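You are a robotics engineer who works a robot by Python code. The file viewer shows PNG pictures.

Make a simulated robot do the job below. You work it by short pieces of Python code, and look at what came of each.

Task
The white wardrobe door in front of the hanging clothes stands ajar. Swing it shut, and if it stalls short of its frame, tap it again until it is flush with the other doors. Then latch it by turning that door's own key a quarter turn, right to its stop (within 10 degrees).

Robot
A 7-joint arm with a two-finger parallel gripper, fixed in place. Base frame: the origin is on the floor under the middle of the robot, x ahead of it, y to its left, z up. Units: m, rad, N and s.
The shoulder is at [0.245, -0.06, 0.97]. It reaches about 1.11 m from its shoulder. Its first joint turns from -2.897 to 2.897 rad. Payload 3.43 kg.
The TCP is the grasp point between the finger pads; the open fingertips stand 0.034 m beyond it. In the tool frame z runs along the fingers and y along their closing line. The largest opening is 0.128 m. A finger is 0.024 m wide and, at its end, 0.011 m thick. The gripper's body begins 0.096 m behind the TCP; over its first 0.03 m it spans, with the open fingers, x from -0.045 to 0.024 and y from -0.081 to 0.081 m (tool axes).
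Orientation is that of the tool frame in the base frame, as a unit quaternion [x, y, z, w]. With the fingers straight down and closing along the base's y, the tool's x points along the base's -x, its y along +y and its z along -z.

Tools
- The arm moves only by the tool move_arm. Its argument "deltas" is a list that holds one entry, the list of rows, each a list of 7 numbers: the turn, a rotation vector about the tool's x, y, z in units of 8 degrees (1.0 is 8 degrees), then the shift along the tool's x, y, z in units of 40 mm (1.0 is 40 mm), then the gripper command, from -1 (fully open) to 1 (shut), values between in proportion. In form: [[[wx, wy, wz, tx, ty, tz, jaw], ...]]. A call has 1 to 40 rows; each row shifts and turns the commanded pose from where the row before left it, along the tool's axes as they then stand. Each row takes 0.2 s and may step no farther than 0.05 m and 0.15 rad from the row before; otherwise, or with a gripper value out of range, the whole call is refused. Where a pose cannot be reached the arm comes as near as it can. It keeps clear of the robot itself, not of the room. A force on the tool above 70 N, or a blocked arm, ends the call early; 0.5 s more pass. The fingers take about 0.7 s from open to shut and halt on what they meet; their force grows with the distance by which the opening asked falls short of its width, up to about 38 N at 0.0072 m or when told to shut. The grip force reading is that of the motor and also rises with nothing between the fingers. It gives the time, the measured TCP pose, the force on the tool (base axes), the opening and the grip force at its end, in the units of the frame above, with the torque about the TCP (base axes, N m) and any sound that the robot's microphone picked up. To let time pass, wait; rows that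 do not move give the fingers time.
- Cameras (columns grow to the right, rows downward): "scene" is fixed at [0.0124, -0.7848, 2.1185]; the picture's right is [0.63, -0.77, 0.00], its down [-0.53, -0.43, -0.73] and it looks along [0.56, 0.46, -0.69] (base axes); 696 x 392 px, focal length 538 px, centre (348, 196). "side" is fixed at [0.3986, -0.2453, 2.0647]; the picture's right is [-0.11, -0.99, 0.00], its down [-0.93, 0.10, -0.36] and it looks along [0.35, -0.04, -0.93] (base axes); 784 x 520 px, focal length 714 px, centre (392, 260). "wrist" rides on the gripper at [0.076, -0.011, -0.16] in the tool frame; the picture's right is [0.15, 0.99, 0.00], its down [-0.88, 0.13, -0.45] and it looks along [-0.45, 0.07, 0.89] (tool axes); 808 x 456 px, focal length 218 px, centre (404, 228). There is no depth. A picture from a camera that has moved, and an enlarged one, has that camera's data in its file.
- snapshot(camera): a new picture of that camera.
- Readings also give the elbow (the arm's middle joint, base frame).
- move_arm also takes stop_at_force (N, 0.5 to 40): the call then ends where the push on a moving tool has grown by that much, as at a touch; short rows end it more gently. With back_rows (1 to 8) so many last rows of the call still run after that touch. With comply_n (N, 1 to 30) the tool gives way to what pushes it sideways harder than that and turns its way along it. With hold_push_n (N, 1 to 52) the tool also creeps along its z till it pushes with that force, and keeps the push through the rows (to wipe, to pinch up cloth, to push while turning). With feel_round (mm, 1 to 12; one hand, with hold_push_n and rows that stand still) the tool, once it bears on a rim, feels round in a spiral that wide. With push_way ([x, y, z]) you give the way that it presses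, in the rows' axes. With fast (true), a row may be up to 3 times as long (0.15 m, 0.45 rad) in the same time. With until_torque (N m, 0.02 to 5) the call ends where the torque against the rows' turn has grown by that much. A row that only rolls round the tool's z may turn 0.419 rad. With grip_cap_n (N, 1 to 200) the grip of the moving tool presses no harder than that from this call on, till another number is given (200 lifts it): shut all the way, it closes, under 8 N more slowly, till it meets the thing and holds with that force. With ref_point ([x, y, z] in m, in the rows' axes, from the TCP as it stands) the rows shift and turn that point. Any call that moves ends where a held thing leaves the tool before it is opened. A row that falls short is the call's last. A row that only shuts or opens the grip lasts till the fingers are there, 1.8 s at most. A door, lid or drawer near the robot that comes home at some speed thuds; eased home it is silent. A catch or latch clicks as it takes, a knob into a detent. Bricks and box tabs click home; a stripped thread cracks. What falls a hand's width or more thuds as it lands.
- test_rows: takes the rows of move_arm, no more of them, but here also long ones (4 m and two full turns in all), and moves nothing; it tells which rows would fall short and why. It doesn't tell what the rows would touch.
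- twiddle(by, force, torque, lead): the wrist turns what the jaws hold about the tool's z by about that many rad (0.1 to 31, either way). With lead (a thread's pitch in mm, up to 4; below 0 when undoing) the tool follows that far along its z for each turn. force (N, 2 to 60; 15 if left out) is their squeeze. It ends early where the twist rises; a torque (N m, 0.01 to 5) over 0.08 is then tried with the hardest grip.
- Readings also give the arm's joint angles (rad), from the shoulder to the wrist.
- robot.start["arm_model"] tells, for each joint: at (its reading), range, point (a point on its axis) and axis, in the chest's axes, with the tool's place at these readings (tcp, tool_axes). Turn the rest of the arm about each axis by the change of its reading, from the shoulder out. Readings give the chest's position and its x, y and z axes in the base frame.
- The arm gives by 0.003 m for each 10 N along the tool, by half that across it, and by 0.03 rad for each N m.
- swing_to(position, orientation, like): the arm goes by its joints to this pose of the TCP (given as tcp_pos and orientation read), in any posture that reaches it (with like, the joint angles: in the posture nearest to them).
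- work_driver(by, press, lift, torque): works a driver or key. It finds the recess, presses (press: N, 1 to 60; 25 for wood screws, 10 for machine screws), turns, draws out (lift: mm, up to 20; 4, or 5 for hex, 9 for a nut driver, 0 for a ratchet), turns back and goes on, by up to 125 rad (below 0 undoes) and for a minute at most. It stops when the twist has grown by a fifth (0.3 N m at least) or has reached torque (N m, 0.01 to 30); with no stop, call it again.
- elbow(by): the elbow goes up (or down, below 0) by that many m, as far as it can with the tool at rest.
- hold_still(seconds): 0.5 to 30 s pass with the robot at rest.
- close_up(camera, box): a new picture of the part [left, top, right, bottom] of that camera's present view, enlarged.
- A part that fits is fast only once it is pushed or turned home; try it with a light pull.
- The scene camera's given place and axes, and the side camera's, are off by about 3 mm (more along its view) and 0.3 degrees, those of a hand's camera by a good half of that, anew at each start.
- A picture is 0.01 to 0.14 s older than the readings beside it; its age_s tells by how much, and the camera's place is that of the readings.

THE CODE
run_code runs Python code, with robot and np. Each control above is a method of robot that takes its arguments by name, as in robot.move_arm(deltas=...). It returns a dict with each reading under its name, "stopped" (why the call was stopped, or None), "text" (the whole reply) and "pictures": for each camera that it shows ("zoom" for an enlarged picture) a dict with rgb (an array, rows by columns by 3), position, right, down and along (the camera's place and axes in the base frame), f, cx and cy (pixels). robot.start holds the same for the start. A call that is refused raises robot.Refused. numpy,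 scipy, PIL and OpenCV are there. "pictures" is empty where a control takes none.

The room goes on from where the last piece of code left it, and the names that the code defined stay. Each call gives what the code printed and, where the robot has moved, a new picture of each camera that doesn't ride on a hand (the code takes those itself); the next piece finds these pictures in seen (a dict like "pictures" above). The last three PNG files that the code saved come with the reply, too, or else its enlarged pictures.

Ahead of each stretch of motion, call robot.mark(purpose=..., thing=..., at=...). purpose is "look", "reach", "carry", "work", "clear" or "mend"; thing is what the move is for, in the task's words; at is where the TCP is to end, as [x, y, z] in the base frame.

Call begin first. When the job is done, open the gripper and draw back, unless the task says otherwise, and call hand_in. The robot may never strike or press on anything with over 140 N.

Request:
begin()

```text
The code runs in /workdir/runs/start0.
clock: 0.0
tcp_pos: [0.501, 0.0409, 1.2706]
orientation: [-0.001, 1.0, 0.0, 0.0]
wrist_force: [0.4, 0.3, -0.5]
wrist_torque: [0.0, -0.05, 0.01]
width: 0.1283
gripper_force: 0.0
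joint angles: [-0.274, -0.382, 0.115, 1.751, 0.199, 1.763, 0.187]
elbow: [0.1137, -0.0925, 1.4075]
chest position: [0.258, -0.0003, 0.9667]
chest axes: [[0.9999, 0.0001, -0.0136], [-0.0001, 1.0, 0.0], [0.0136, 0.0, 0.9999]]
at 0 s; pictures: scene, side
```

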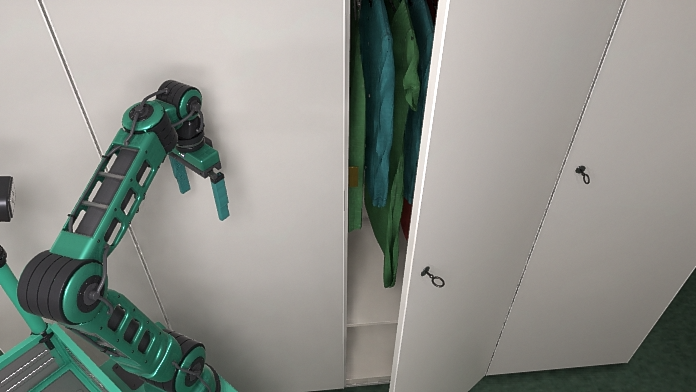

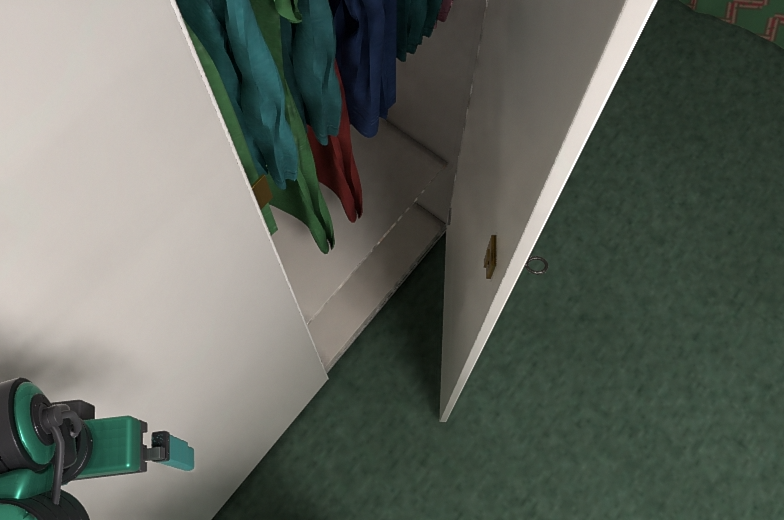

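```python
import numpy as np, json
from PIL import Image
print(robot.start.keys())
for k,v in robot.start.items():
    if k not in('pictures',): print(k, v)
for c,p in robot.start['pictures'].items():
    print(c,{k:(v if k!='rgb' else v.shape) for k,v in p.items()})
w=robot.snapshot(camera='wrist')
print(w.keys())
p=w['pictures']['wrist'];print({k:(v if k!='rgb' else v.shape) for k,v in p.items()})
Image.fromarray(p['rgb']).save('w0.png')
z=robot.close_up(camera='scene',box=[400,240,470,310]); Image.fromarray(z['pictures']['zoom']['rgb']).save('z1.png')
print({k:(v if k!='rgb' else v.shape) for k,v in z['pictures']['zoom'].items()})
z2=robot.close_up(camera='side',box=[460,210,570,300]); Image.fromarray(z2['pictures']['zoom']['rgb']).save('z2.png')
print({k:(v if k!='rgb' else v.shape) for k,v in z2['pictures']['zoom'].items()})
```

```text
dict_keys(['stopped', 'text', 'clock', 'tcp_pos', 'orientation', 'wrist_force', 'wrist_torque', 'width', 'gripper_force', 'joint angles', 'elbow', 'chest position', 'chest axes', 'pictures', 'arm_model'])
stopped None
text clock: 0.0
tcp_pos: [0.501, 0.0409, 1.2706]
orientation: [-0.001, 1.0, 0.0, 0.0]
wrist_force: [0.4, 0.3, -0.5]
wrist_torque: [0.0, -0.05, 0.01]
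width: 0.1283
gripper_force: 0.0
joint angles: [-0.274, -0.382, 0.115, 1.751, 0.199, 1.763, 0.187]
elbow: [0.1137, -0.0925, 1.4075]
chest position: [0.258, -0.0003, 0.9667]
chest axes: [[0.9999, 0.0001, -0.0136], [-0.0001, 1.0, 0.0], [0.0136, 0.0, 0.9999]]
clock 0.0
tcp_pos [0.501, 0.0409, 1.2706]
orientation [-0.001, 1.0, 0.0, 0.0]
wrist_force [0.4, 0.3, -0.5]
wrist_torque [0.0, -0.05, 0.01]
width 0.1283
gripper_force 0.0
joint angles [-0.274, -0.382, 0.115, 1.751, 0.199, 1.763, 0.187]
elbow [0.1137, -0.0925, 1.4075]
chest position [0.258, -0.0003, 0.9667]
chest axes [[0.9999, 0.0001, -0.0136], [-0.0001, 1.0, 0.0], [0.0136, 0.0, 0.9999]]
arm_model {'at': [-0.27384, -0.38153, 0.11572, 1.74987, 0.19862, 1.76296, 0.1871], 'range': [[-2.86234, 2.86234], [-1.46608, 2.05949], [-2.56563, 2.56563], [0.03491, 2.56563], [-1.46608, 1.46608], [-2.00713, 2.00713], [-3.00197, 3.00197]], 'point': [[-0.0112, -0.06, -0.1465], [-0.0133, -0.06, 0.0035], [-0.064, -0.0738, 0.1297], [-0.1471, -0.091, 0.44], [0.1313, 0.0261, 0.5475], [0.2141, 0.0418, 0.5662], [0.2159, 0.0418, 0.4962]], 'axis': [[0.0136, 0.0, -0.9999], [-0.2705, 0.9627, -0.0037], [-0.371, -0.1007, 0.9231], [-0.3713, 0.9273, -0.0481], [0.2135, 0.0349, -0.9763], [-0.1857, 0.9826, -0.0055], [0.0265, -0.0006, -0.9996]], 'slides': [False, False, False, False, False, False, False], 'tcp': [0.2207, 0.0417, 0.3153], 'tool_axes': [[-0.9996, 0.0003, -0.0265], [0.0003, 1.0, -0.0006], [0.0265, -0.0006, -0.9996]]}
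scene {'position': array([ 0.0124, -0.7848,  2.1185]), 'right': array([ 0.6322, -0.7748,  0.    ]), 'down': array([-0.5321, -0.4342, -0.7269]), 'along': array([ 0.5632,  0.4596, -0.6867]), 'f': 538.5, 'cx': 348.0, 'cy': 196.0, 'age_s': 0.034, 'rgb': (392, 696, 3)}
wrist {'position': array([0.4244, 0.0305, 1.4318]), 'right': array([-0.1463,  0.9892, -0.0012]), 'down': array([0.88  , 0.1307, 0.4567]), 'along': array([ 0.4519,  0.0657, -0.8896]), 'f': 218.2, 'cx': 404.0, 'cy': 228.0, 'age_s': 0.028, 'rgb': (456, 808, 3)}
side {'position': array([ 0.3986, -0.2453,  2.0647]), 'right': array([-0.1124, -0.9937,  0.    ]), 'down': array([-0.9287,  0.105 , -0.3555]), 'along': array([ 0.3533, -0.04  , -0.9347]), 'f': 714.3, 'cx': 392.0, 'cy': 260.0, 'age_s': 0.035, 'rgb': (520, 784, 3)}
dict_keys(['stopped', 'text', 'taken', 'pictures'])
{'position': array([0.4244, 0.0305, 1.4318]), 'right': array([-0.1463,  0.9892, -0.0012]), 'down': array([0.88  , 0.1307, 0.4567]), 'along': array([ 0.4519,  0.0657, -0.8896]), 'f': 218.2, 'cx': 404.0, 'cy': 228.0, 'age_s': 0.028, 'rgb': (456, 808, 3)}
{'position': array([ 0.0124, -0.7848,  2.1185]), 'right': array([ 0.6322, -0.7748,  0.    ]), 'down': array([-0.5321, -0.4342, -0.7269]), 'along': array([ 0.5632,  0.4596, -0.6867]), 'f': 3015.6, 'cx': -139.2, 'cy': -246.4, 'age_s': 0.034, 'rgb': (392, 696, 3)}
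{'position': array([ 0.3986, -0.2453,  2.0647]), 'right': array([-0.1124, -0.9937,  0.    ]), 'down': array([-0.9287,  0.105 , -0.3555]), 'along': array([ 0.3533, -0.04  , -0.9347]), 'f': 4127.3, 'cx': -318.7, 'cy': 288.9, 'age_s': 0.035, 'rgb': (520, 784, 3)}
at 0 s; pictures: w0.png, z1.png, z2.png
```

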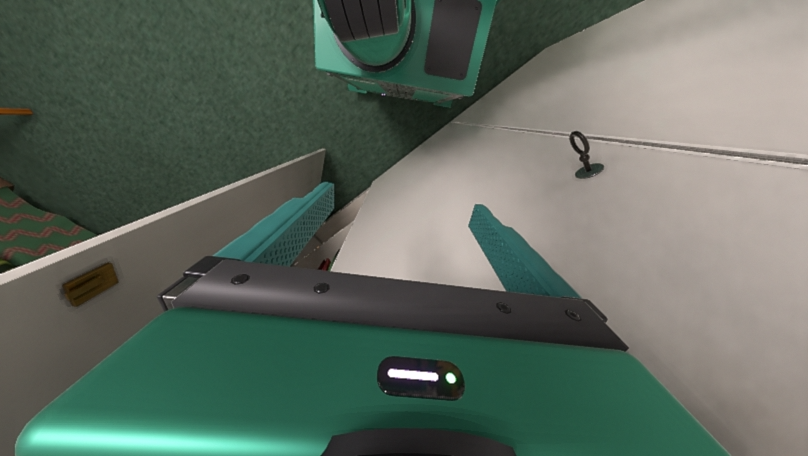

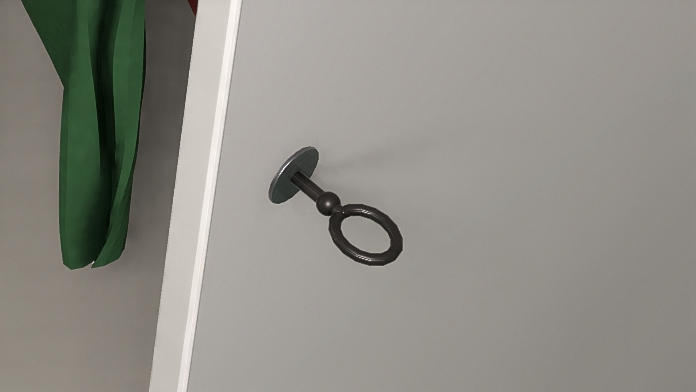

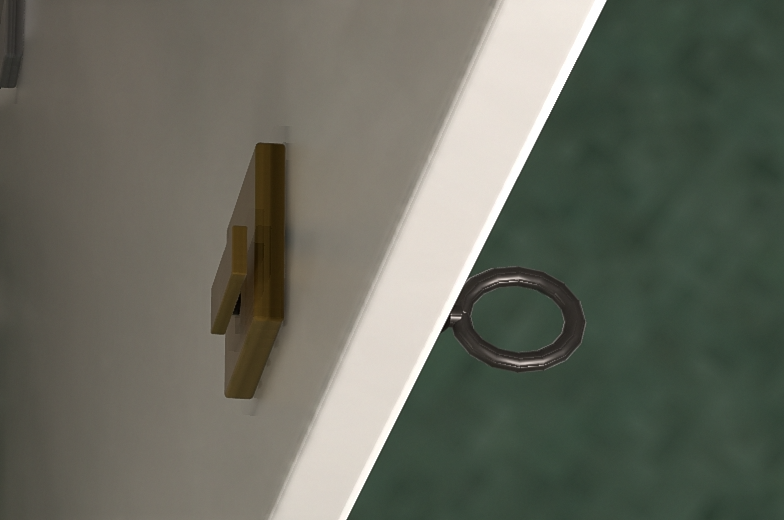

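```python
S=dict(robot.start['pictures'])
def ray(p,u,v):
    d=p['along']+p['right']*(u-p['cx'])/p['f']+p['down']*(v-p['cy'])/p['f']
    return np.array(p['position'],float),d/np.linalg.norm(d)
def tri(*rs):
    A=np.zeros((3,3));b=np.zeros(3)
    for o,d in rs:
        M=np.eye(3)-np.outer(d,d);A+=M;b+=M@o
    x=np.linalg.solve(A,b)
    return x,[float(np.linalg.norm(np.cross(x-o,d))) for o,d in rs]
def proj(p,x):
    r=np.array(x)-p['position'];z=r@p['along']
    return np.array([p['cx']+p['f']*(r@p['right'])/z,p['cy']+p['f']*(r@p['down'])/z])
def atz(r,z):
    o,d=r;return o+d*(z-o[2])/d[2]
np.set_printoptions(precision=4,suppress=True)
Z1=z['pictures']['zoom'];Z2=z2['pictures']['zoom']
print('ring',tri(ray(Z1,366,235),ray(Z2,519,319)))
print('neck',tri(ray(Z1,338,212),ray(Z2,456,318)))
print('hinge bottom',tri(ray(S['scene'],486,376),ray(S['side'],447,228)))
def zoom(cam,box,name=None):
    r=robot.close_up(camera=cam,box=box)['pictures']['zoom']
    if name: Image.fromarray(r['rgb']).save(name)
    return r
A=zoom('side',[290,330,480,450],'a.png')
B=zoom('side',[380,150,530,250],'b.png')
C=zoom('scene',[320,290,520,392],'c.png')
```

```text
ring (array([ 0.7082, -0.4758,  1.1645]), [0.0014644253637371462, 0.0014644253637370293])
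neck (array([ 0.71  , -0.4612,  1.1653]), [0.001224007493761875, 0.0012240074937619678])
hinge bottom (array([ 1.2729, -0.5192, -0.0191]), [0.0019113864143165773, 0.0019113864143164272])
at 0 s; pictures: a.png, b.png, c.png
```

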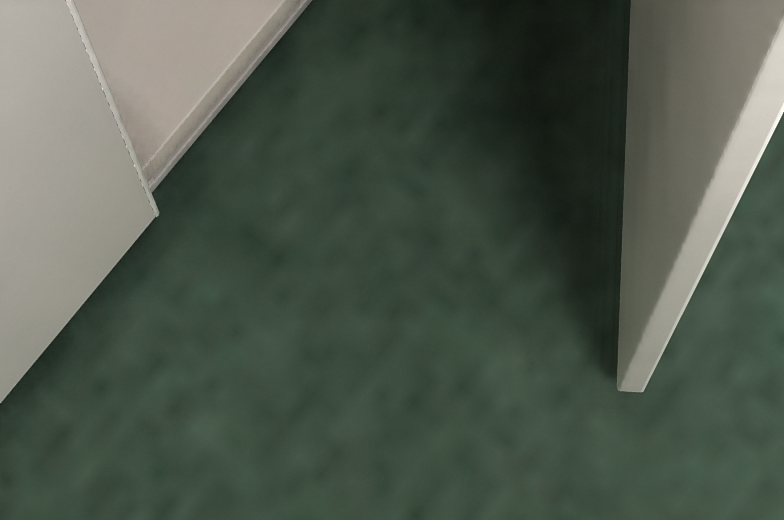

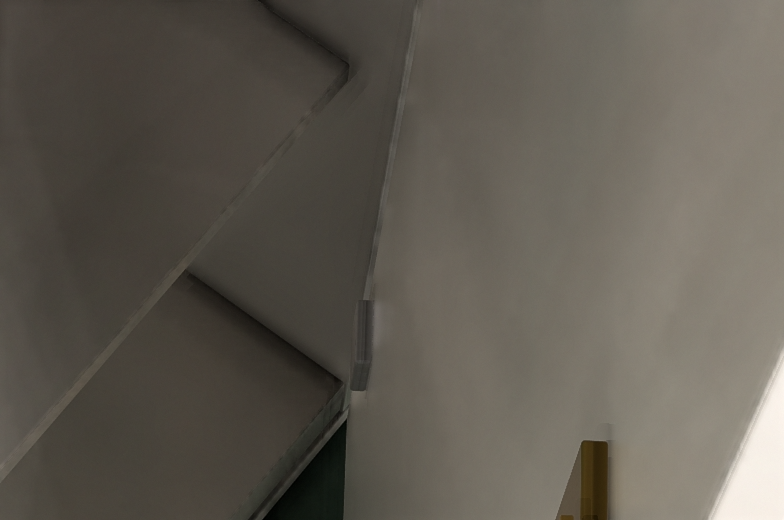

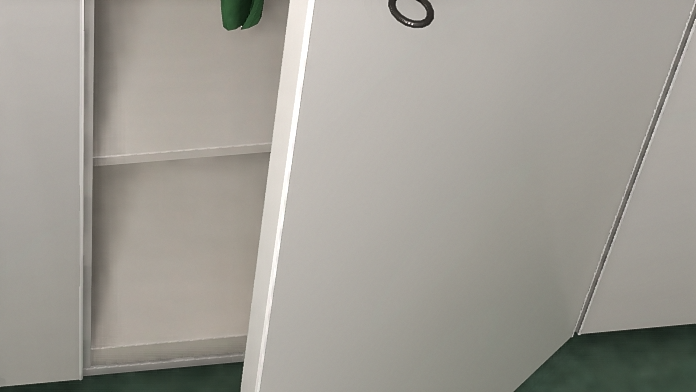

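```python
def vline(*obs):
    A=[];b=[]
    for p,u,v in obs:
        o,d=ray(p,u,v);n=np.array([-d[1],d[0]]);n/=np.linalg.norm(n)
        A.append(n);b.append(n@o[:2])
    A=np.array(A);b=np.array(b);x=np.linalg.lstsq(A,b,rcond=None)[0]
    return x,A@x-b
print('free edge outer',vline((A,644,391),(A,784,113),(Z2,347,519),(Z2,606,0),(Z1,241,0),(Z1,187,391),(C,314,0),(C,261,391)))
print('free edge inner',vline((A,618,390),(Z2,272,519),(Z2,500,0),(Z1,199,0),(Z1,149,391),(C,290,0),(C,241,391)))
print('left door edge',vline((A,157,215),(A,68,0),(C,81,379),(C,82,0)))
print('left door corner',tri(ray(A,157,215),ray(C,81,379)))
for zz in (0,0.01,0.02,0.03):
    print(zz,'free',atz(ray(A,644,391),zz),atz(ray(A,618,390),zz),'left',atz(ray(A,157,215),zz),atz(ray(A,0,403),zz),atz(ray(S['side'],211,519),zz),'hinge',atz(ray(C,574,336),zz),atz(ray(C,580,334),zz),atz(ray(C,696,323),zz),atz(ray(S['scene'],628,362),zz))
D=zoom('scene',[555,145,615,200],'a.png')
E=zoom('side',[220,150,310,240],'b.png')
F=zoom('scene',[320,130,400,220],'c.png')
```

```text
free edge outer (array([ 0.665 , -0.4276]), array([-0.001 ,  0.0002,  0.0003,  0.0005,  0.0016,  0.0001,  0.0004,
       -0.0021]))
free edge inner (array([ 0.6656, -0.4095]), array([-0.0013,  0.0007,  0.0006,  0.0021, -0.0001,  0.0009, -0.0028]))
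left door edge (array([ 0.8068, -0.1154]), array([-0.0002,  0.0002, -0.0025,  0.0026]))
left door corner (array([ 0.8162, -0.109 ,  0.0586]), [0.0038812194541860004, 0.0038812194541859905])
0 free [ 0.6722 -0.4313  0.    ] [ 0.6749 -0.4135  0.    ] left [ 0.8318 -0.1072  0.    ] [0.714  0.0108 0.    ] [0.486  0.2398 0.    ] hinge [ 1.2572 -0.517   0.    ] [ 1.2642 -0.5214  0.    ] [ 1.3668 -0.6243  0.    ] [ 1.7055 -0.9642  0.    ]
0.01 free [ 0.6709 -0.4304  0.01  ] [ 0.6735 -0.4127  0.01  ] left [ 0.8297 -0.1079  0.01  ] [0.7125 0.0095 0.01  ] [0.4856 0.2374 0.01  ] hinge [ 1.2514 -0.5183  0.01  ] [ 1.2583 -0.5227  0.01  ] [ 1.3604 -0.625   0.01  ] [ 1.6975 -0.9633  0.01  ]
0.02 free [ 0.6695 -0.4295  0.02  ] [ 0.6722 -0.4119  0.02  ] left [ 0.8276 -0.1086  0.02  ] [0.7109 0.0083 0.02  ] [0.4852 0.2351 0.02  ] hinge [ 1.2455 -0.5196  0.02  ] [ 1.2524 -0.5239  0.02  ] [ 1.354  -0.6258  0.02  ] [ 1.6895 -0.9625  0.02  ]
0.03 free [ 0.6682 -0.4286  0.03  ] [ 0.6709 -0.4111  0.03  ] left [ 0.8255 -0.1092  0.03  ] [0.7094 0.0071 0.03  ] [0.4848 0.2327 0.03  ] hinge [ 1.2396 -0.5208  0.03  ] [ 1.2465 -0.5252  0.03  ] [ 1.3476 -0.6265  0.03  ] [ 1.6815 -0.9616  0.03  ]
at 0 s; pictures: a.png, b.png, c.png
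```

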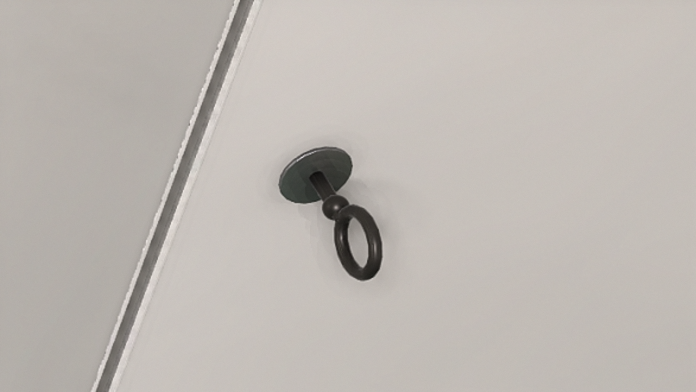

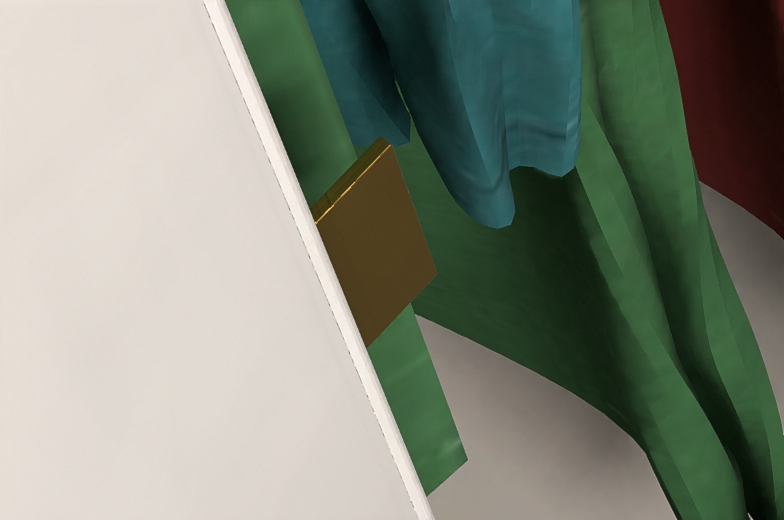

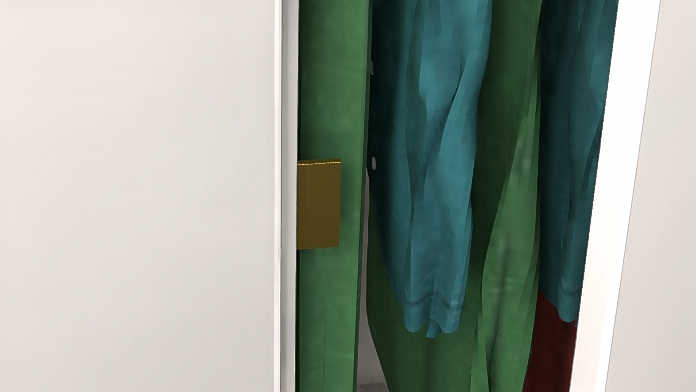

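```python
G=zoom('wrist',[40,245,150,320],'a.png')
H=zoom('wrist',[540,115,640,195],'b.png')
print('keeper top corner',tri(ray(E,391,144),ray(F,341,162)),'bottom',tri(ray(E,437,273),ray(F,339,247)))
from scipy.spatial.transform import Rotation as R
am=robot.start['arm_model']
cp=np.array(robot.start['chest position']);CA=np.array(robot.start['chest axes']).T
def fk(q):
    Rm=np.eye(3);t=np.zeros(3);pts=[]
    for i in range(7):
        a=np.array(am['axis'][i]);a=a/np.linalg.norm(a);p=np.array(am['point'][i])
        pts.append(cp+CA@(Rm@p+t))
        Ri=R.from_rotvec(a*(q[i]-am['at'][i])).as_matrix()
        t=Rm@(p-Ri@p)+t;Rm=Rm@Ri
    return cp+CA@(Rm@np.array(am['tcp'])+t),CA@Rm@np.array(am['tool_axes']).T,np.array(pts)
print(fk(am['at']))
```

```text
keeper top corner (array([ 0.8643, -0.1253,  1.2051]), [0.00044082765857552693, 0.00044082765857544074]) bottom (array([ 0.8643, -0.1251,  1.136 ]), [0.0006552374491330084, 0.0006552374491332054])
(array([0.483 , 0.0414, 1.279 ]), array([[-0.9999,  0.0002,  0.0129],
       [ 0.0002,  1.    , -0.0006],
       [-0.0129, -0.0006, -0.9999]]), array([[ 0.2448, -0.0603,  0.8204],
       [ 0.2448, -0.0603,  0.9704],
       [ 0.1958, -0.0741,  1.0973],
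       [ 0.1169, -0.0913,  1.4087],
       [ 0.3967,  0.0258,  1.5124],
       [ 0.4798,  0.0415,  1.5299],
       [ 0.4806,  0.0415,  1.4599]]))
at 0 s; pictures: a.png, b.png
```

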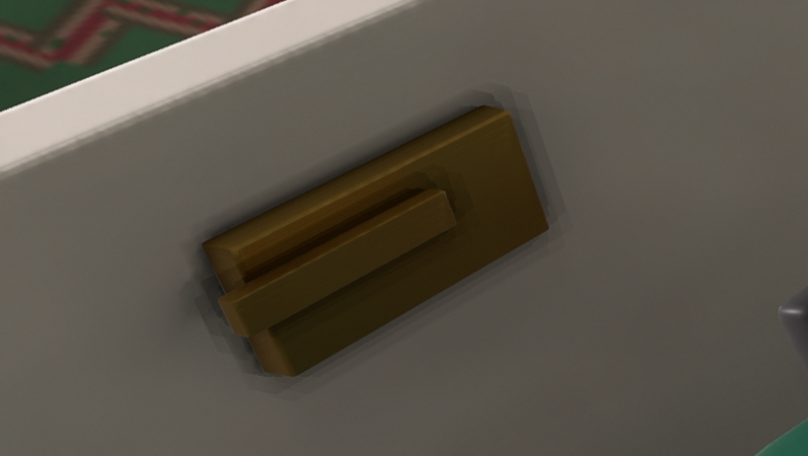

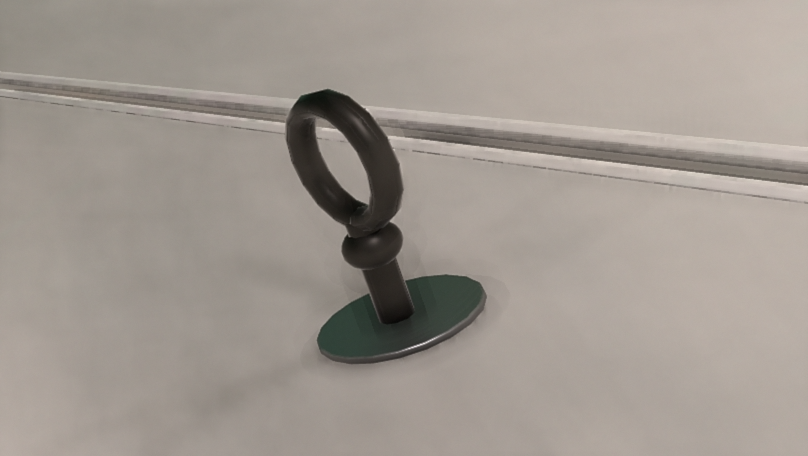

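```python
print('tongue top',tri(ray(Z2,233,277),ray(G,232,303)))
print('tongue bottom',tri(ray(Z2,211,333),ray(G,445,192)))
print('plate top',tri(ray(Z2,256,318),ray(G,238,256)))
print('plate bottom',tri(ray(Z2,225,396),ray(G,510,112)))
print('plate top far',tri(ray(Z2,256,143),ray(G,296,374)))
# escutcheon on the door's outer plane
fe=np.array([0.665,-0.4276]);hg=np.array([1.224,-0.525])
u=(hg-fe)/np.linalg.norm(hg-fe);n=np.array([-u[1],u[0]])
def onplane(r,p0,n):
    o,d=r;return o+d*((p0-o[:2])@n)/(d[:2]@n)
esc=onplane(ray(Z1,294,175),fe-0.002*n,n);print('esc',esc,(esc[:2]-fe)@u)
for nm,a,b in(('tip',(399,255),(585,322)),('ring',(366,235),(519,319))):
    x,e=tri(ray(Z1,*a),ray(Z2,*b));print(nm,x,e,(x[:2]-fe)@u,(x[:2]-fe)@n)
# hinge line from scene pictures + the front line
for zz in(0.05,0.06,0.07):
    print(zz,atz(ray(A,157,215),zz),atz(ray(S['side'],211,519),zz),atz(ray(C,81,379),zz),atz(ray(C,574,336),zz),atz(ray(C,580,334),zz),atz(ray(S['scene'],628,362),zz),atz(ray(A,644,391),zz),atz(ray(B,346,404),zz))
```

```text
tongue top (array([ 0.7137, -0.4049,  1.2031]), [0.0004788419257636998, 0.0004788419257635509])
tongue bottom (array([ 0.7147, -0.4051,  1.1633]), [0.00014216911327067627, 0.00014216911327079656])
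plate top (array([ 0.7065, -0.4097,  1.1956]), [0.0009116447862077528, 0.0009116447862075562])
plate bottom (array([ 0.7061, -0.4097,  1.1417]), [4.5255800562756474e-05, 4.52558005626879e-05])
plate top far (array([ 0.7477, -0.4171,  1.1952]), [0.0002500673695896372, 0.0002500673695895947])
esc [ 0.7118 -0.4378  1.1674] 0.04782324427902443
tip [ 0.7061 -0.4911  1.1658] [0.0005370091681199393, 0.0005370091681200516] 0.05139642280830151 -0.05551490181654408
ring [ 0.7082 -0.4758  1.1645] [0.0014644253637371462, 0.0014644253637370293] 0.0508017593008308 -0.04006683459933277
0.05 [ 0.8213 -0.1106  0.05  ] [0.4839 0.228  0.05  ] [ 0.8162 -0.1042  0.05  ] [ 1.2279 -0.5234  0.05  ] [ 1.2346 -0.5276  0.05  ] [ 1.6655 -0.9599  0.05  ] [ 0.6656 -0.4268  0.05  ] [ 1.2469 -0.5087  0.05  ]
0.06 [ 0.8192 -0.1112  0.06  ] [0.4835 0.2257 0.06  ] [ 0.8123 -0.1075  0.06  ] [ 1.222  -0.5246  0.06  ] [ 1.2287 -0.5289  0.06  ] [ 1.6576 -0.9591  0.06  ] [ 0.6642 -0.4259  0.06  ] [ 1.2427 -0.5073  0.06  ]
0.07 [ 0.8171 -0.1119  0.07  ] [0.4831 0.2233 0.07  ] [ 0.8084 -0.1108  0.07  ] [ 1.2161 -0.5259  0.07  ] [ 1.2228 -0.5301  0.07  ] [ 1.6496 -0.9582  0.07  ] [ 0.6629 -0.425   0.07  ] [ 1.2385 -0.506   0.07  ]
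at 0 s; pictures: none, as the robot has not moved
```

```python
from PIL import ImageDraw
def pose(r): return np.array(r['tcp_pos']),R.from_quat(r['orientation'])
P0,R0=pose(robot.start)
I=zoom('side',[100,400,220,500]);J=zoom('scene',[150,130,260,230])
def draw(p,pts,name,col='red'):
    im=Image.fromarray(p['rgb']);d=ImageDraw.Draw(im)
    for x in pts:
        a,b=proj(p,x);d.ellipse([a-2,b-2,a+2,b+2],outline=col)
    im.save(name)
tips=[P0+R0.apply([sx*0.012,sy*yy,0.034]) for sx in(-1,1) for sy in(-1,1) for yy in(0.064,0.075)]
draw(I,tips,'a.png');draw(J,tips,'b.png')
W=robot.start['pictures']['wrist'];draw(W,tips,'c.png')
```

```text
at 0 s; pictures: a.png, b.png, c.png
```

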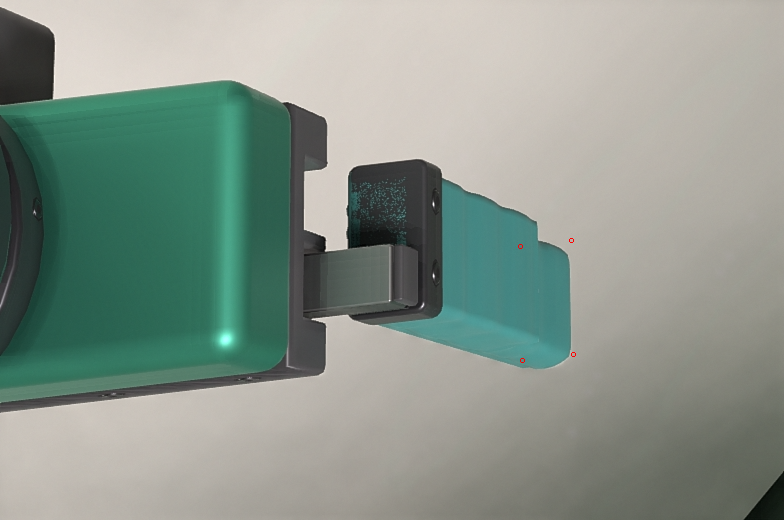

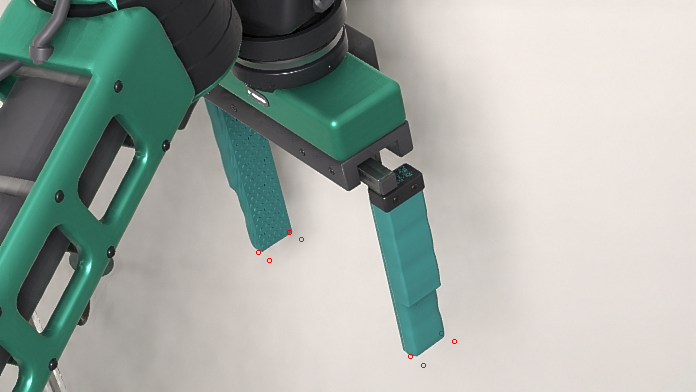

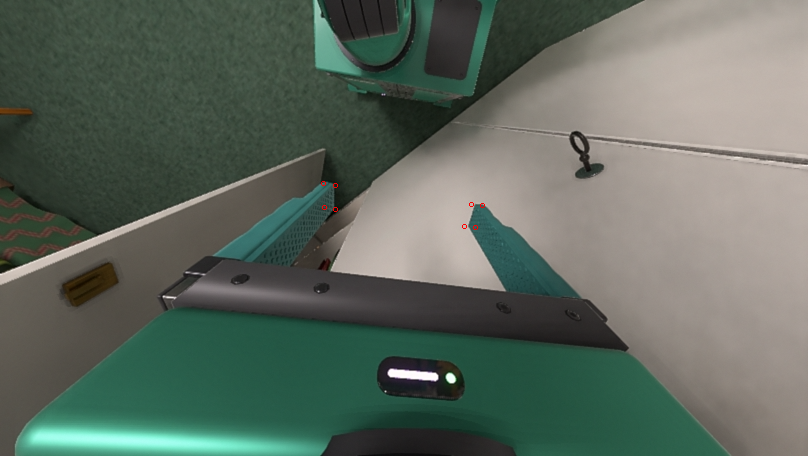

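```python
from scipy.optimize import least_squares
from scipy.spatial.transform import Slerp
p_m,R_m,_=fk(am['at'])
off_p=R_m.T@(P0-p_m);off_R=R_m.T@R0.as_matrix()
def fk2(q):
    p,Rm,pts=fk(q);return p+Rm@off_p,Rm@off_R,pts
lo,hi=np.array(am['range']).T
def ik(P,Rr,q0,w=0.02):
    def f(q):
        p,Rm,_=fk2(q)
        return np.r_[(p-P)*10,R.from_matrix(Rm@Rr.as_matrix().T).as_rotvec()*3,w*(q-q0),0.01*(q-(lo+hi)/2)/(hi-lo)*4]
    s=least_squares(f,np.clip(q0,lo+1e-3,hi-1e-3),bounds=(lo,hi));return s.x,np.linalg.norm(s.fun[:6])
def ori(yaw,roll=0,pitch=0):
    c,s=np.cos(np.radians(yaw)),np.sin(np.radians(yaw))
    M=np.array([[-s,c,0],[0,0,1],[c,s,0]]).T
    return R.from_matrix(M)*R.from_euler('x',pitch,degrees=True)*R.from_euler('z',roll,degrees=True)
# door model: hinge, key on the outer face
hg=np.array([1.226,-0.526]); KZ=1.167
key0=np.array([0.7135,-0.4365])
def rot2(a):a=np.radians(a);return np.array([[np.cos(a),-np.sin(a)],[np.sin(a),np.cos(a)]])
ang0=np.degrees(np.arctan2(*(fe-hg)[::-1]));print('door dir',ang0)
OPEN=ang0-134.8
def keyat(op): return hg+rot2(op-OPEN)@(key0-hg)
def nrm(op): a=np.radians(44.8+op);return np.array([np.cos(a),np.sin(a)])
print(OPEN,keyat(0))
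q=np.array(am['at'])
for op,yaw in((OPEN,45),(OPEN,55),(OPEN,65),(OPEN,80),(20,55),(10,50),(0,45)):
    Rr=ori(yaw);P=np.r_[keyat(op),KZ]-Rr.apply([0,0,0.036])
    q,e=ik(P,Rr,q);print(round(op),yaw,P,q.round(2),round(e,4),fk2(q)[2][3],fk2(q)[2][5])
for ro in(-45,-90):
    q,e=ik(P,ori(45,ro),q);print(ro,q.round(2),e)
```

```text
door dir 170.05145926015027
35.251459260150256 [ 0.8591 -0.1571]
35 45 [ 0.688 -0.462  1.167] [-1.23 -1.47 -1.2   1.63  0.14  1.04  0.25] 0.0003 [ 0.1304 -0.499   1.0328] [ 0.4897 -0.6303  1.1677]
35 55 [ 0.6929 -0.466   1.167 ] [-1.33 -1.46 -1.23  1.46  0.11  1.28  0.26] 0.0001 [ 0.1772 -0.5083  1.0347] [ 0.5267 -0.6662  1.1677]
35 65 [ 0.6983 -0.4691  1.167 ] [-1.45 -1.46 -1.24  1.28  0.11  1.51  0.25] 0.0002 [ 0.2314 -0.513   1.0359] [ 0.5694 -0.6952  1.1677]
35 80 [ 0.7072 -0.472   1.167 ] [-1.66 -1.44 -1.24  0.98  0.11  1.86  0.24] 0.0004 [ 0.3224 -0.5054  1.0434] [ 0.6413 -0.7236  1.1677]
20 55 [ 0.7344 -0.3343  1.167 ] [-1.35 -1.45 -1.22  1.78  0.05  0.94  0.33] 0.0003 [ 0.1835 -0.5084  1.0403] [ 0.5683 -0.5346  1.1677]
10 50 [ 0.7775 -0.254   1.167 ] [-1.39 -1.36 -1.28  1.95 -0.03  0.62  0.38] 0.0001 [ 0.2037 -0.5034  1.0774] [ 0.5946 -0.439   1.1677]
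0 45 [ 0.8337 -0.1826  1.167 ] [-1.5  -1.25 -1.34  2.03 -0.08  0.32  0.42] 0.0001 [ 0.2565 -0.491   1.1247] [ 0.6353 -0.351   1.1677]
-45 [-1.5  -1.17 -1.47  2.03 -0.25  0.32 -0.35] 0.00021154888655675353
-90 [-1.51 -1.11 -1.57  1.99 -0.38  0.34 -1.12] 0.00021605564471824075
at 0 s; pictures: none, as the robot has not moved
```

```python
from scipy.interpolate import CubicSpline
def jaw(wd): return float(np.clip(1-2*wd/0.128,-1,1))
def rows_from(P,Rr,poses):
    rows=[]
    for p,r,j in poses:
        rows.append([*(np.degrees((Rr.inv()*r).as_rotvec())/8),*(Rr.inv().apply(p-P)/0.04),j]);P,Rr=p,r
    return [[float(x) for x in r] for r in rows]
R1=ori(56)
P1=np.r_[key0,KZ]-R1.apply([0,0,0.034+0.075])
print(P1)
wp=np.array([P0,[0.505,-0.17,1.235],[0.535,-0.38,1.19],[0.585,-0.495,1.171],P1])
sw=np.r_[0,np.cumsum(np.linalg.norm(np.diff(wp,axis=0),axis=1))];L=sw[-1];cs=CubicSpline(sw/L,wp,bc_type='natural')
N=22
t=np.arange(1,N+1)/N
def ease(t,a=0.25):
    v=1/(1-a);return np.where(t<a,v*t*t/(2*a),np.where(t>1-a,1-v*(1-t)**2/(2*a),v*(t-a/2)))
s=ease(t);sl=Slerp([0,1],R.concatenate([R0,R1]))
poses=[(cs(x),sl(min(1,x/0.95)),-1+(jaw(0.048)+1)*min(1,x/0.6)) for x in s]
rows1=rows_from(P0,R0,poses)
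ra=np.array(rows1);print(L,np.linalg.norm(ra[:,:3],axis=1).max()*np.radians(8),np.linalg.norm(ra[:,3:6],axis=1).max()*0.04)
q=np.array(am['at'])
for p,r,j in poses:
    q,e=ik(p,r,q);tip=p+r.apply([0,0,0.034]);pts=fk2(q)[2]
    print(p.round(3),'tip-edge',round(np.linalg.norm(tip[:2]-[0.666,-0.42]),3),q.round(2),pts[3].round(2),pts[5].round(2),round(e,4))
print(robot.test_rows(deltas=[rows1])['text'])
```

```text
[ 0.6525 -0.5269  1.167 ]
0.632397826876138 0.10570616134134371 0.040968336533971854
[0.501 0.037 1.27 ] tip-edge 0.487 [-0.3  -0.39  0.09  1.76  0.19  1.76  0.2 ] [ 0.12 -0.1   1.41] [0.48 0.04 1.53] 0.0001
[0.501 0.027 1.268] tip-edge 0.477 [-0.35 -0.4   0.02  1.77  0.19  1.74  0.2 ] [ 0.11 -0.11  1.41] [0.48 0.02 1.53] 0.0001
[0.501 0.01  1.266] tip-edge 0.462 [-0.43 -0.43 -0.07  1.8   0.2   1.72  0.19] [ 0.11 -0.13  1.4 ] [ 0.47 -0.01  1.52] 0.0001
[ 0.501 -0.015  1.262] tip-edge 0.441 [-0.52 -0.48 -0.19  1.83  0.2   1.69  0.19] [ 0.1  -0.15  1.39] [ 0.47 -0.05  1.52] 0.0001
[ 0.501 -0.046  1.257] tip-edge 0.415 [-0.6  -0.54 -0.32  1.86  0.19  1.65  0.19] [ 0.09 -0.18  1.38] [ 0.46 -0.1   1.51] 0.0001
[ 0.501 -0.083  1.251] tip-edge 0.383 [-0.66 -0.62 -0.46  1.89  0.16  1.62  0.19] [ 0.07 -0.22  1.36] [ 0.45 -0.16  1.49] 0.0001
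[ 0.502 -0.121  1.244] tip-edge 0.351 [-0.71 -0.69 -0.58  1.9   0.13  1.59  0.19] [ 0.06 -0.25  1.35] [ 0.44 -0.22  1.48] 0.0001
[ 0.504 -0.158  1.237] tip-edge 0.319 [-0.75 -0.75 -0.7   1.91  0.1   1.56  0.19] [ 0.05 -0.28  1.32] [ 0.44 -0.28  1.46] 0.0001
[ 0.507 -0.195  1.23 ] tip-edge 0.287 [-0.79 -0.82 -0.81  1.9   0.08  1.55  0.19] [ 0.05 -0.3   1.3 ] [ 0.43 -0.33  1.44] 0.0001
[ 0.511 -0.231  1.222] tip-edge 0.256 [-0.83 -0.88 -0.91  1.88  0.06  1.53  0.18] [ 0.04 -0.33  1.28] [ 0.42 -0.38  1.41] 0.0001
[ 0.515 -0.267  1.214] tip-edge 0.225 [-0.87 -0.95 -1.    1.85  0.05  1.52  0.18] [ 0.04 -0.36  1.25] [ 0.42 -0.44  1.39] 0.0001
[ 0.521 -0.304  1.206] tip-edge 0.194 [-0.91 -1.02 -1.07  1.81  0.05  1.52  0.18] [ 0.04 -0.38  1.23] [ 0.41 -0.48  1.36] 0.0001
[ 0.527 -0.342  1.198] tip-edge 0.163 [-0.95 -1.09 -1.14  1.75  0.06  1.52  0.18] [ 0.05 -0.41  1.2 ] [ 0.41 -0.53  1.33] 0.0001
[ 0.535 -0.38   1.19 ] tip-edge 0.134 [-1.   -1.16 -1.19  1.69  0.06  1.53  0.18] [ 0.05 -0.43  1.16] [ 0.41 -0.58  1.3 ] 0.0001
[ 0.544 -0.42   1.183] tip-edge 0.11 [-1.05 -1.24 -1.22  1.61  0.08  1.54  0.18] [ 0.07 -0.45  1.13] [ 0.41 -0.62  1.27] 0.0001
[ 0.557 -0.457  1.177] tip-edge 0.092 [-1.1  -1.31 -1.23  1.52  0.09  1.54  0.19] [ 0.08 -0.47  1.1 ] [ 0.41 -0.66  1.24] 0.0001
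[ 0.577 -0.487  1.172] tip-edge 0.081 [-1.16 -1.38 -1.23  1.45  0.11  1.53  0.21] [ 0.1  -0.48  1.07] [ 0.42 -0.69  1.21] 0.0001
[ 0.6   -0.505  1.17 ] tip-edge 0.074 [-1.22 -1.43 -1.22  1.39  0.12  1.5   0.23] [ 0.13 -0.5   1.05] [ 0.44 -0.71  1.19] 0.0001
[ 0.622 -0.516  1.168] tip-edge 0.072 [-1.26 -1.47 -1.24  1.36  0.02  1.46  0.33] [ 0.14 -0.5   1.03] [ 0.46 -0.72  1.17] 0.001
[ 0.639 -0.522  1.168] tip-edge 0.074 [-1.3  -1.46 -1.25  1.32  0.04  1.47  0.31] [ 0.16 -0.51  1.03] [ 0.48 -0.73  1.17] 0.0001
[ 0.649 -0.526  1.167] tip-edge 0.078 [-1.32 -1.45 -1.25  1.29  0.06  1.48  0.29] [ 0.17 -0.51  1.04] [ 0.49 -0.73  1.17] 0.0001
[ 0.653 -0.527  1.167] tip-edge 0.079 [-1.33 -1.45 -1.25  1.28  0.07  1.48  0.27] [ 0.18 -0.51  1.04] [ 0.49 -0.73  1.17] 0.0001
every row is in reach
at 0 s; pictures: scene, side
```

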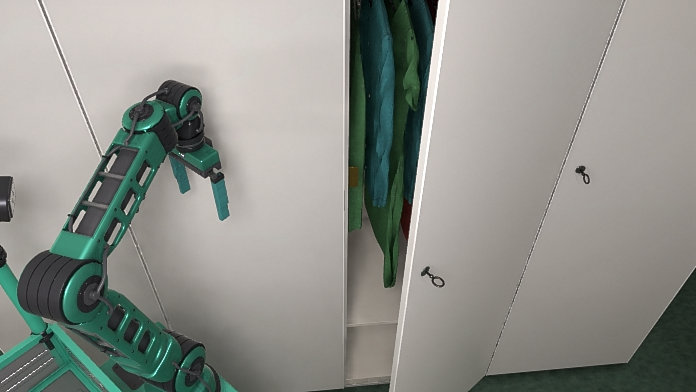

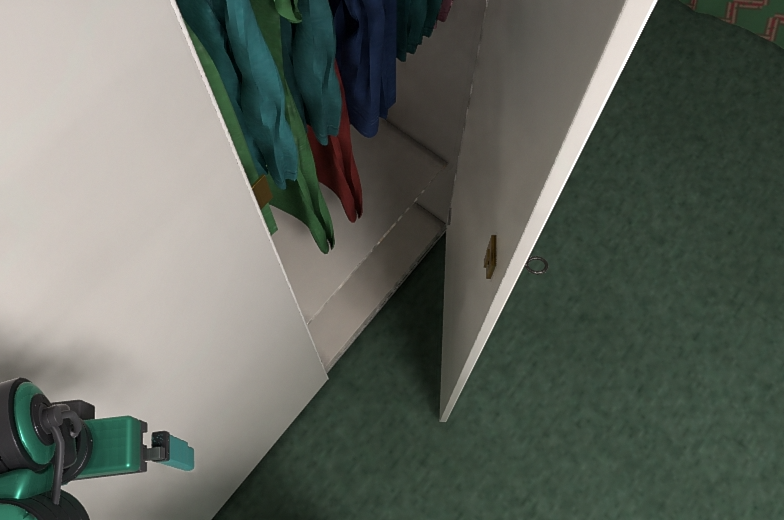

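```python
robot.mark(purpose='reach',thing='white wardrobe door',at=[float(x) for x in P1])
r=robot.move_arm(deltas=[rows1]);print(r['text'])
P,Rr=pose(r);print(P-P1,np.degrees((R1.inv()*Rr).as_rotvec()))
W1=robot.snapshot(camera='wrist')['pictures']['wrist'];Image.fromarray(W1['rgb']).save('a.png')
```

```text
clock: 6.5
tcp_pos: [0.6498, -0.5265, 1.1684]
orientation: [0.208, 0.675, 0.677, 0.207]
wrist_force: [-0.1, 0.2, -0.5]
wrist_torque: [-0.02, 0.02, 0.0]
width: 0.0481
gripper_force: 0.0
joint angles: [-1.433, -1.37, -1.134, 1.08, 1.059, 1.552, -0.593]
elbow: [0.2215, -0.5048, 1.0771]
joints allow a turn about the tool's z of: [0.873, -4.363]
chest position: [0.258, -0.0004, 0.9667]
chest axes: [[0.9999, 0.0001, -0.0136], [-0.0001, 1.0, 0.0001], [0.0136, -0.0001, 0.9999]]
[-0.0027  0.0004  0.0014] [-0.1313 -0.128   0.1249]
at 7 s; pictures: scene, side, a.png
```

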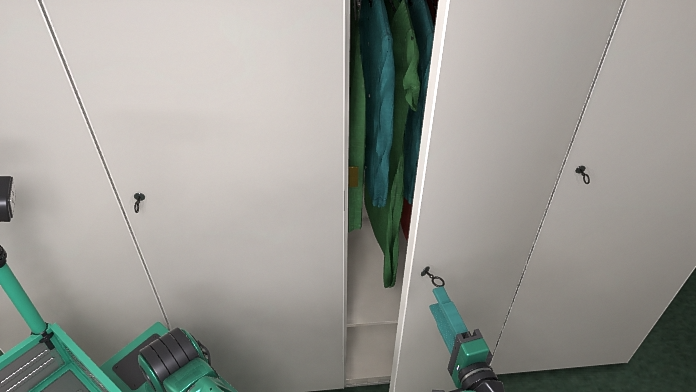

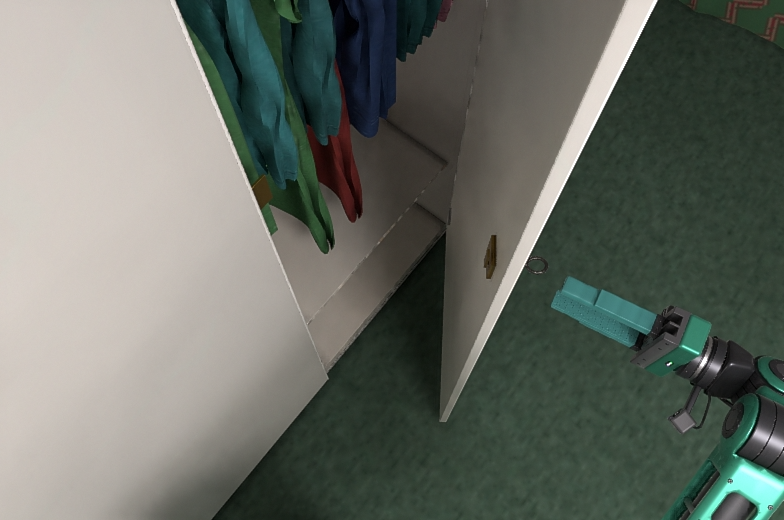

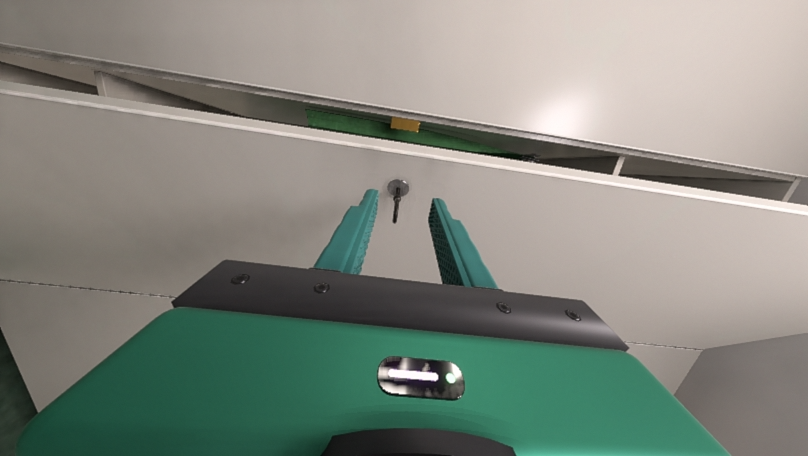

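```python
K1=zoom('wrist',[340,160,470,235],'a.png')
K2=zoom('scene',[110,175,170,230],'b.png')
K3=zoom('side',[510,235,640,350])
tips=[P+Rr.apply([sx*0.012,sy*yy,0.034]) for sx in(-1,1) for sy in(-1,1) for yy in(0.024,0.035)]
draw(K3,tips,'c.png')
```

```text
at 7 s; pictures: a.png, b.png, c.png
```

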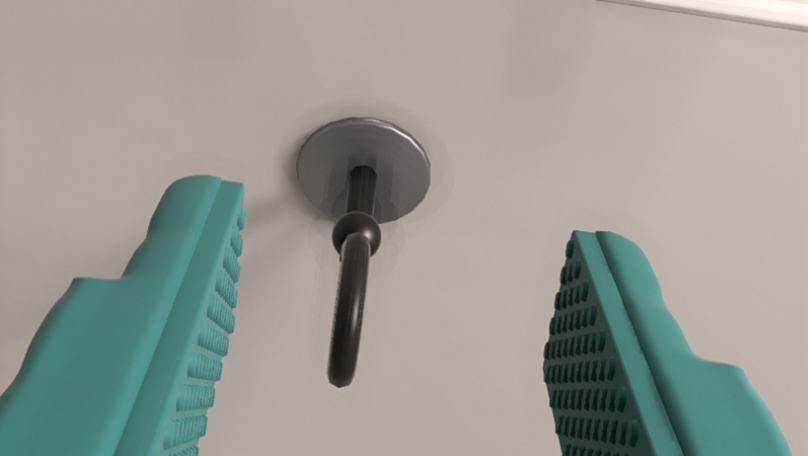

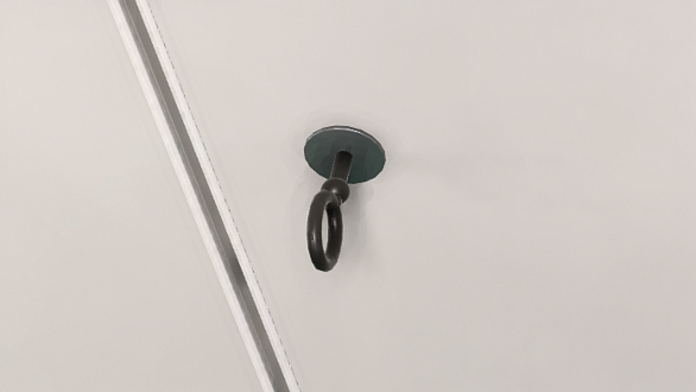

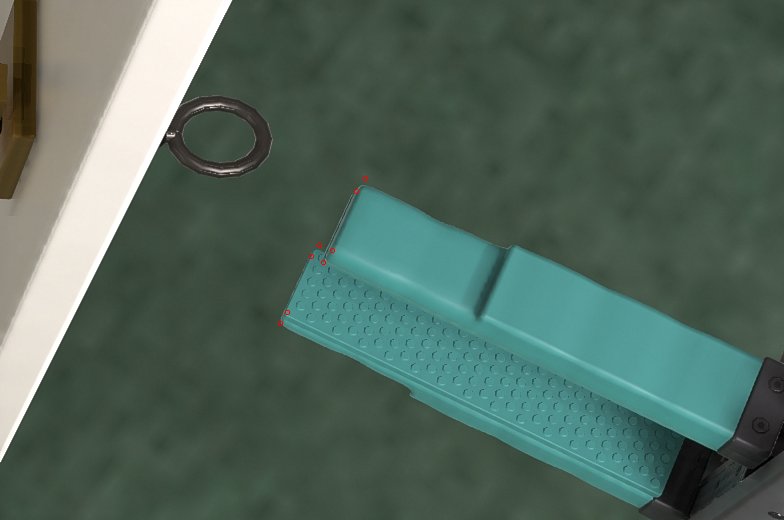

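```python
print('esc',tri(ray(K1,363,172),ray(Z1,295,176)))
print('ball',tri(ray(K1,357,235),ray(Z1,329,204)))
print('tip wrist/side',tri(ray(K1,340,380),ray(Z2,585,322)), tri(ray(K1,340,380),ray(Z1,400,254)))
print('ring at side ray',[atz(ray(Z2,519,319),zz) for zz in(1.162,1.166)])
print('left esc',tri(ray(K2,345,155),ray(H,400,316)),'ball',tri(ray(K2,336,191),ray(H,372,245)))
for zz in(1.163,1.166): print('right esc',atz(ray(D,316,176),zz),'left esc',atz(ray(K2,345,155),zz),'own',atz(ray(Z1,295,176),zz))
# finger corners in the wrist picture
for sy in(-1,1): print(proj(K1,P+Rr.apply([0.012,sy*0.024,0.034])))
```

```text
esc (array([ 0.7151, -0.4379,  1.1639]), [0.0012101069403807096, 0.0012101069403804645])
ball (array([ 0.7116, -0.4565,  1.1641]), [0.001373757897330679, 0.0013737578973307704])
tip wrist/side (array([ 0.7078, -0.4928,  1.1639]), [0.0009344745614852891, 0.0009344745614852122]) (array([ 0.7083, -0.4917,  1.1641]), [0.0015593658832702799, 0.0015593658832702738])
ring at side ray [array([ 0.7104, -0.4773,  1.162 ]), array([ 0.709 , -0.4763,  1.166 ])]
left esc (array([0.4478, 0.252 , 1.177 ]), [0.0016473294892464488, 0.00164732948924663]) ball (array([0.4356, 0.2407, 1.1752]), [0.0017197365087760715, 0.001719736508776052])
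right esc [ 1.2775 -0.5702  1.163 ] left esc [0.4539 0.2696 1.163 ] own [ 0.7149 -0.4368  1.163 ]
right esc [ 1.2735 -0.5708  1.166 ] left esc [0.4525 0.2663 1.166 ] own [ 0.7126 -0.4378  1.166 ]
[238.6915 188.6681]
[552.0673 233.6232]
at 7 s; pictures: none, as the robot has not moved
```

```python
hg=np.array([1.238,-0.531]);key0=np.array([0.7148,-0.4362]);KZ=1.164
ND=44.5
OPEN=np.degrees(np.arctan2(*(key0-hg)[::-1]))-(90+ND);print(OPEN,keyat(0))
def yaw_at(op): return ND+(56-ND)*op/OPEN
def push_pose(op,back=0):
    y=yaw_at(op);Rq=ori(y);mis=np.radians(ND+op-y)
    return np.r_[keyat(op),KZ]-Rq.apply([0,0,0.034+0.012*np.tan(mis)+back]),Rq
END=2.6
dense=[(P+(push_pose(OPEN)[0]-P)*x,56.) for x in np.linspace(0,1,30)[:-1]]+[(push_pose(o)[0],yaw_at(o)) for o in np.linspace(OPEN,END,130)]
dp=np.array([d[0] for d in dense]);dy=np.array([d[1] for d in dense]);ds=np.r_[0,np.cumsum(np.linalg.norm(np.diff(dp,axis=0),axis=1))]
print(ds[29],ds[-1])
v=np.interp(np.arange(32),[0,2,7,12,20,31],[6,10.5,10.5,17,17,4]);s=np.cumsum(v)/v.sum()*ds[-1]
print(np.diff(np.r_[0,s]).round(4))
J48=jaw(0.048)
poses=[(np.array([np.interp(x,ds,dp[:,k]) for k in range(3)]),ori(np.interp(x,ds,dy)),J48) for x in s]
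rows2=rows_from(P,Rr,poses)
tr=robot.test_rows(deltas=[rows2]);print(tr['text'])
if 'every row is in reach' in tr['text']:
    robot.mark(purpose='work',thing='white wardrobe door (swing it shut)',at=[float(x) for x in push_pose(0)[0]])
    r=robot.move_arm(deltas=[rows2]);print(r['text'])
    P,Rr=pose(r);print(P-poses[-1][0],np.degrees((poses[-1][1].inv()*Rr).as_rotvec()))
    W2=robot.snapshot(camera='wrist')['pictures']['wrist'];Image.fromarray(W2['rgb']).save('a.png')
```

```text
35.2298502041302 [ 0.8653 -0.1518]
0.07214877775316923 0.3812885180676462
[0.0058 0.008  0.0102 0.0102 0.0102 0.0102 0.0102 0.0102 0.0114 0.0127
 0.0139 0.0152 0.0164 0.0164 0.0164 0.0164 0.0164 0.0164 0.0164 0.0164
 0.0164 0.0153 0.0142 0.013  0.0119 0.0107 0.0096 0.0084 0.0073 0.0062
 0.005  0.0039]
every row is in reach
clock: 15.4
tcp_pos: [0.8259, -0.1928, 1.1608]
orientation: [0.267, 0.655, 0.655, 0.265]
wrist_force: [-0.2, -1.1, -0.2]
wrist_torque: [-0.02, 0.03, -0.02]
width: 0.0481
gripper_force: 0.0
joint angles: [-1.466, -0.998, -1.618, 1.986, -0.517, 0.367, 0.536]
elbow: [0.2484, -0.4459, 1.2142]
joints allow a turn about the tool's z of: [2.618, -3.665]
chest position: [0.2581, -0.0003, 0.9667]
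chest axes: [[0.9999, 0.0, -0.0137], [0.0, 1.0, 0.0], [0.0137, 0.0, 0.9999]]
[ 0.0016  0.0007 -0.0032] [0.0616 0.4465 0.1499]
at 15 s; pictures: scene, side, a.png
```

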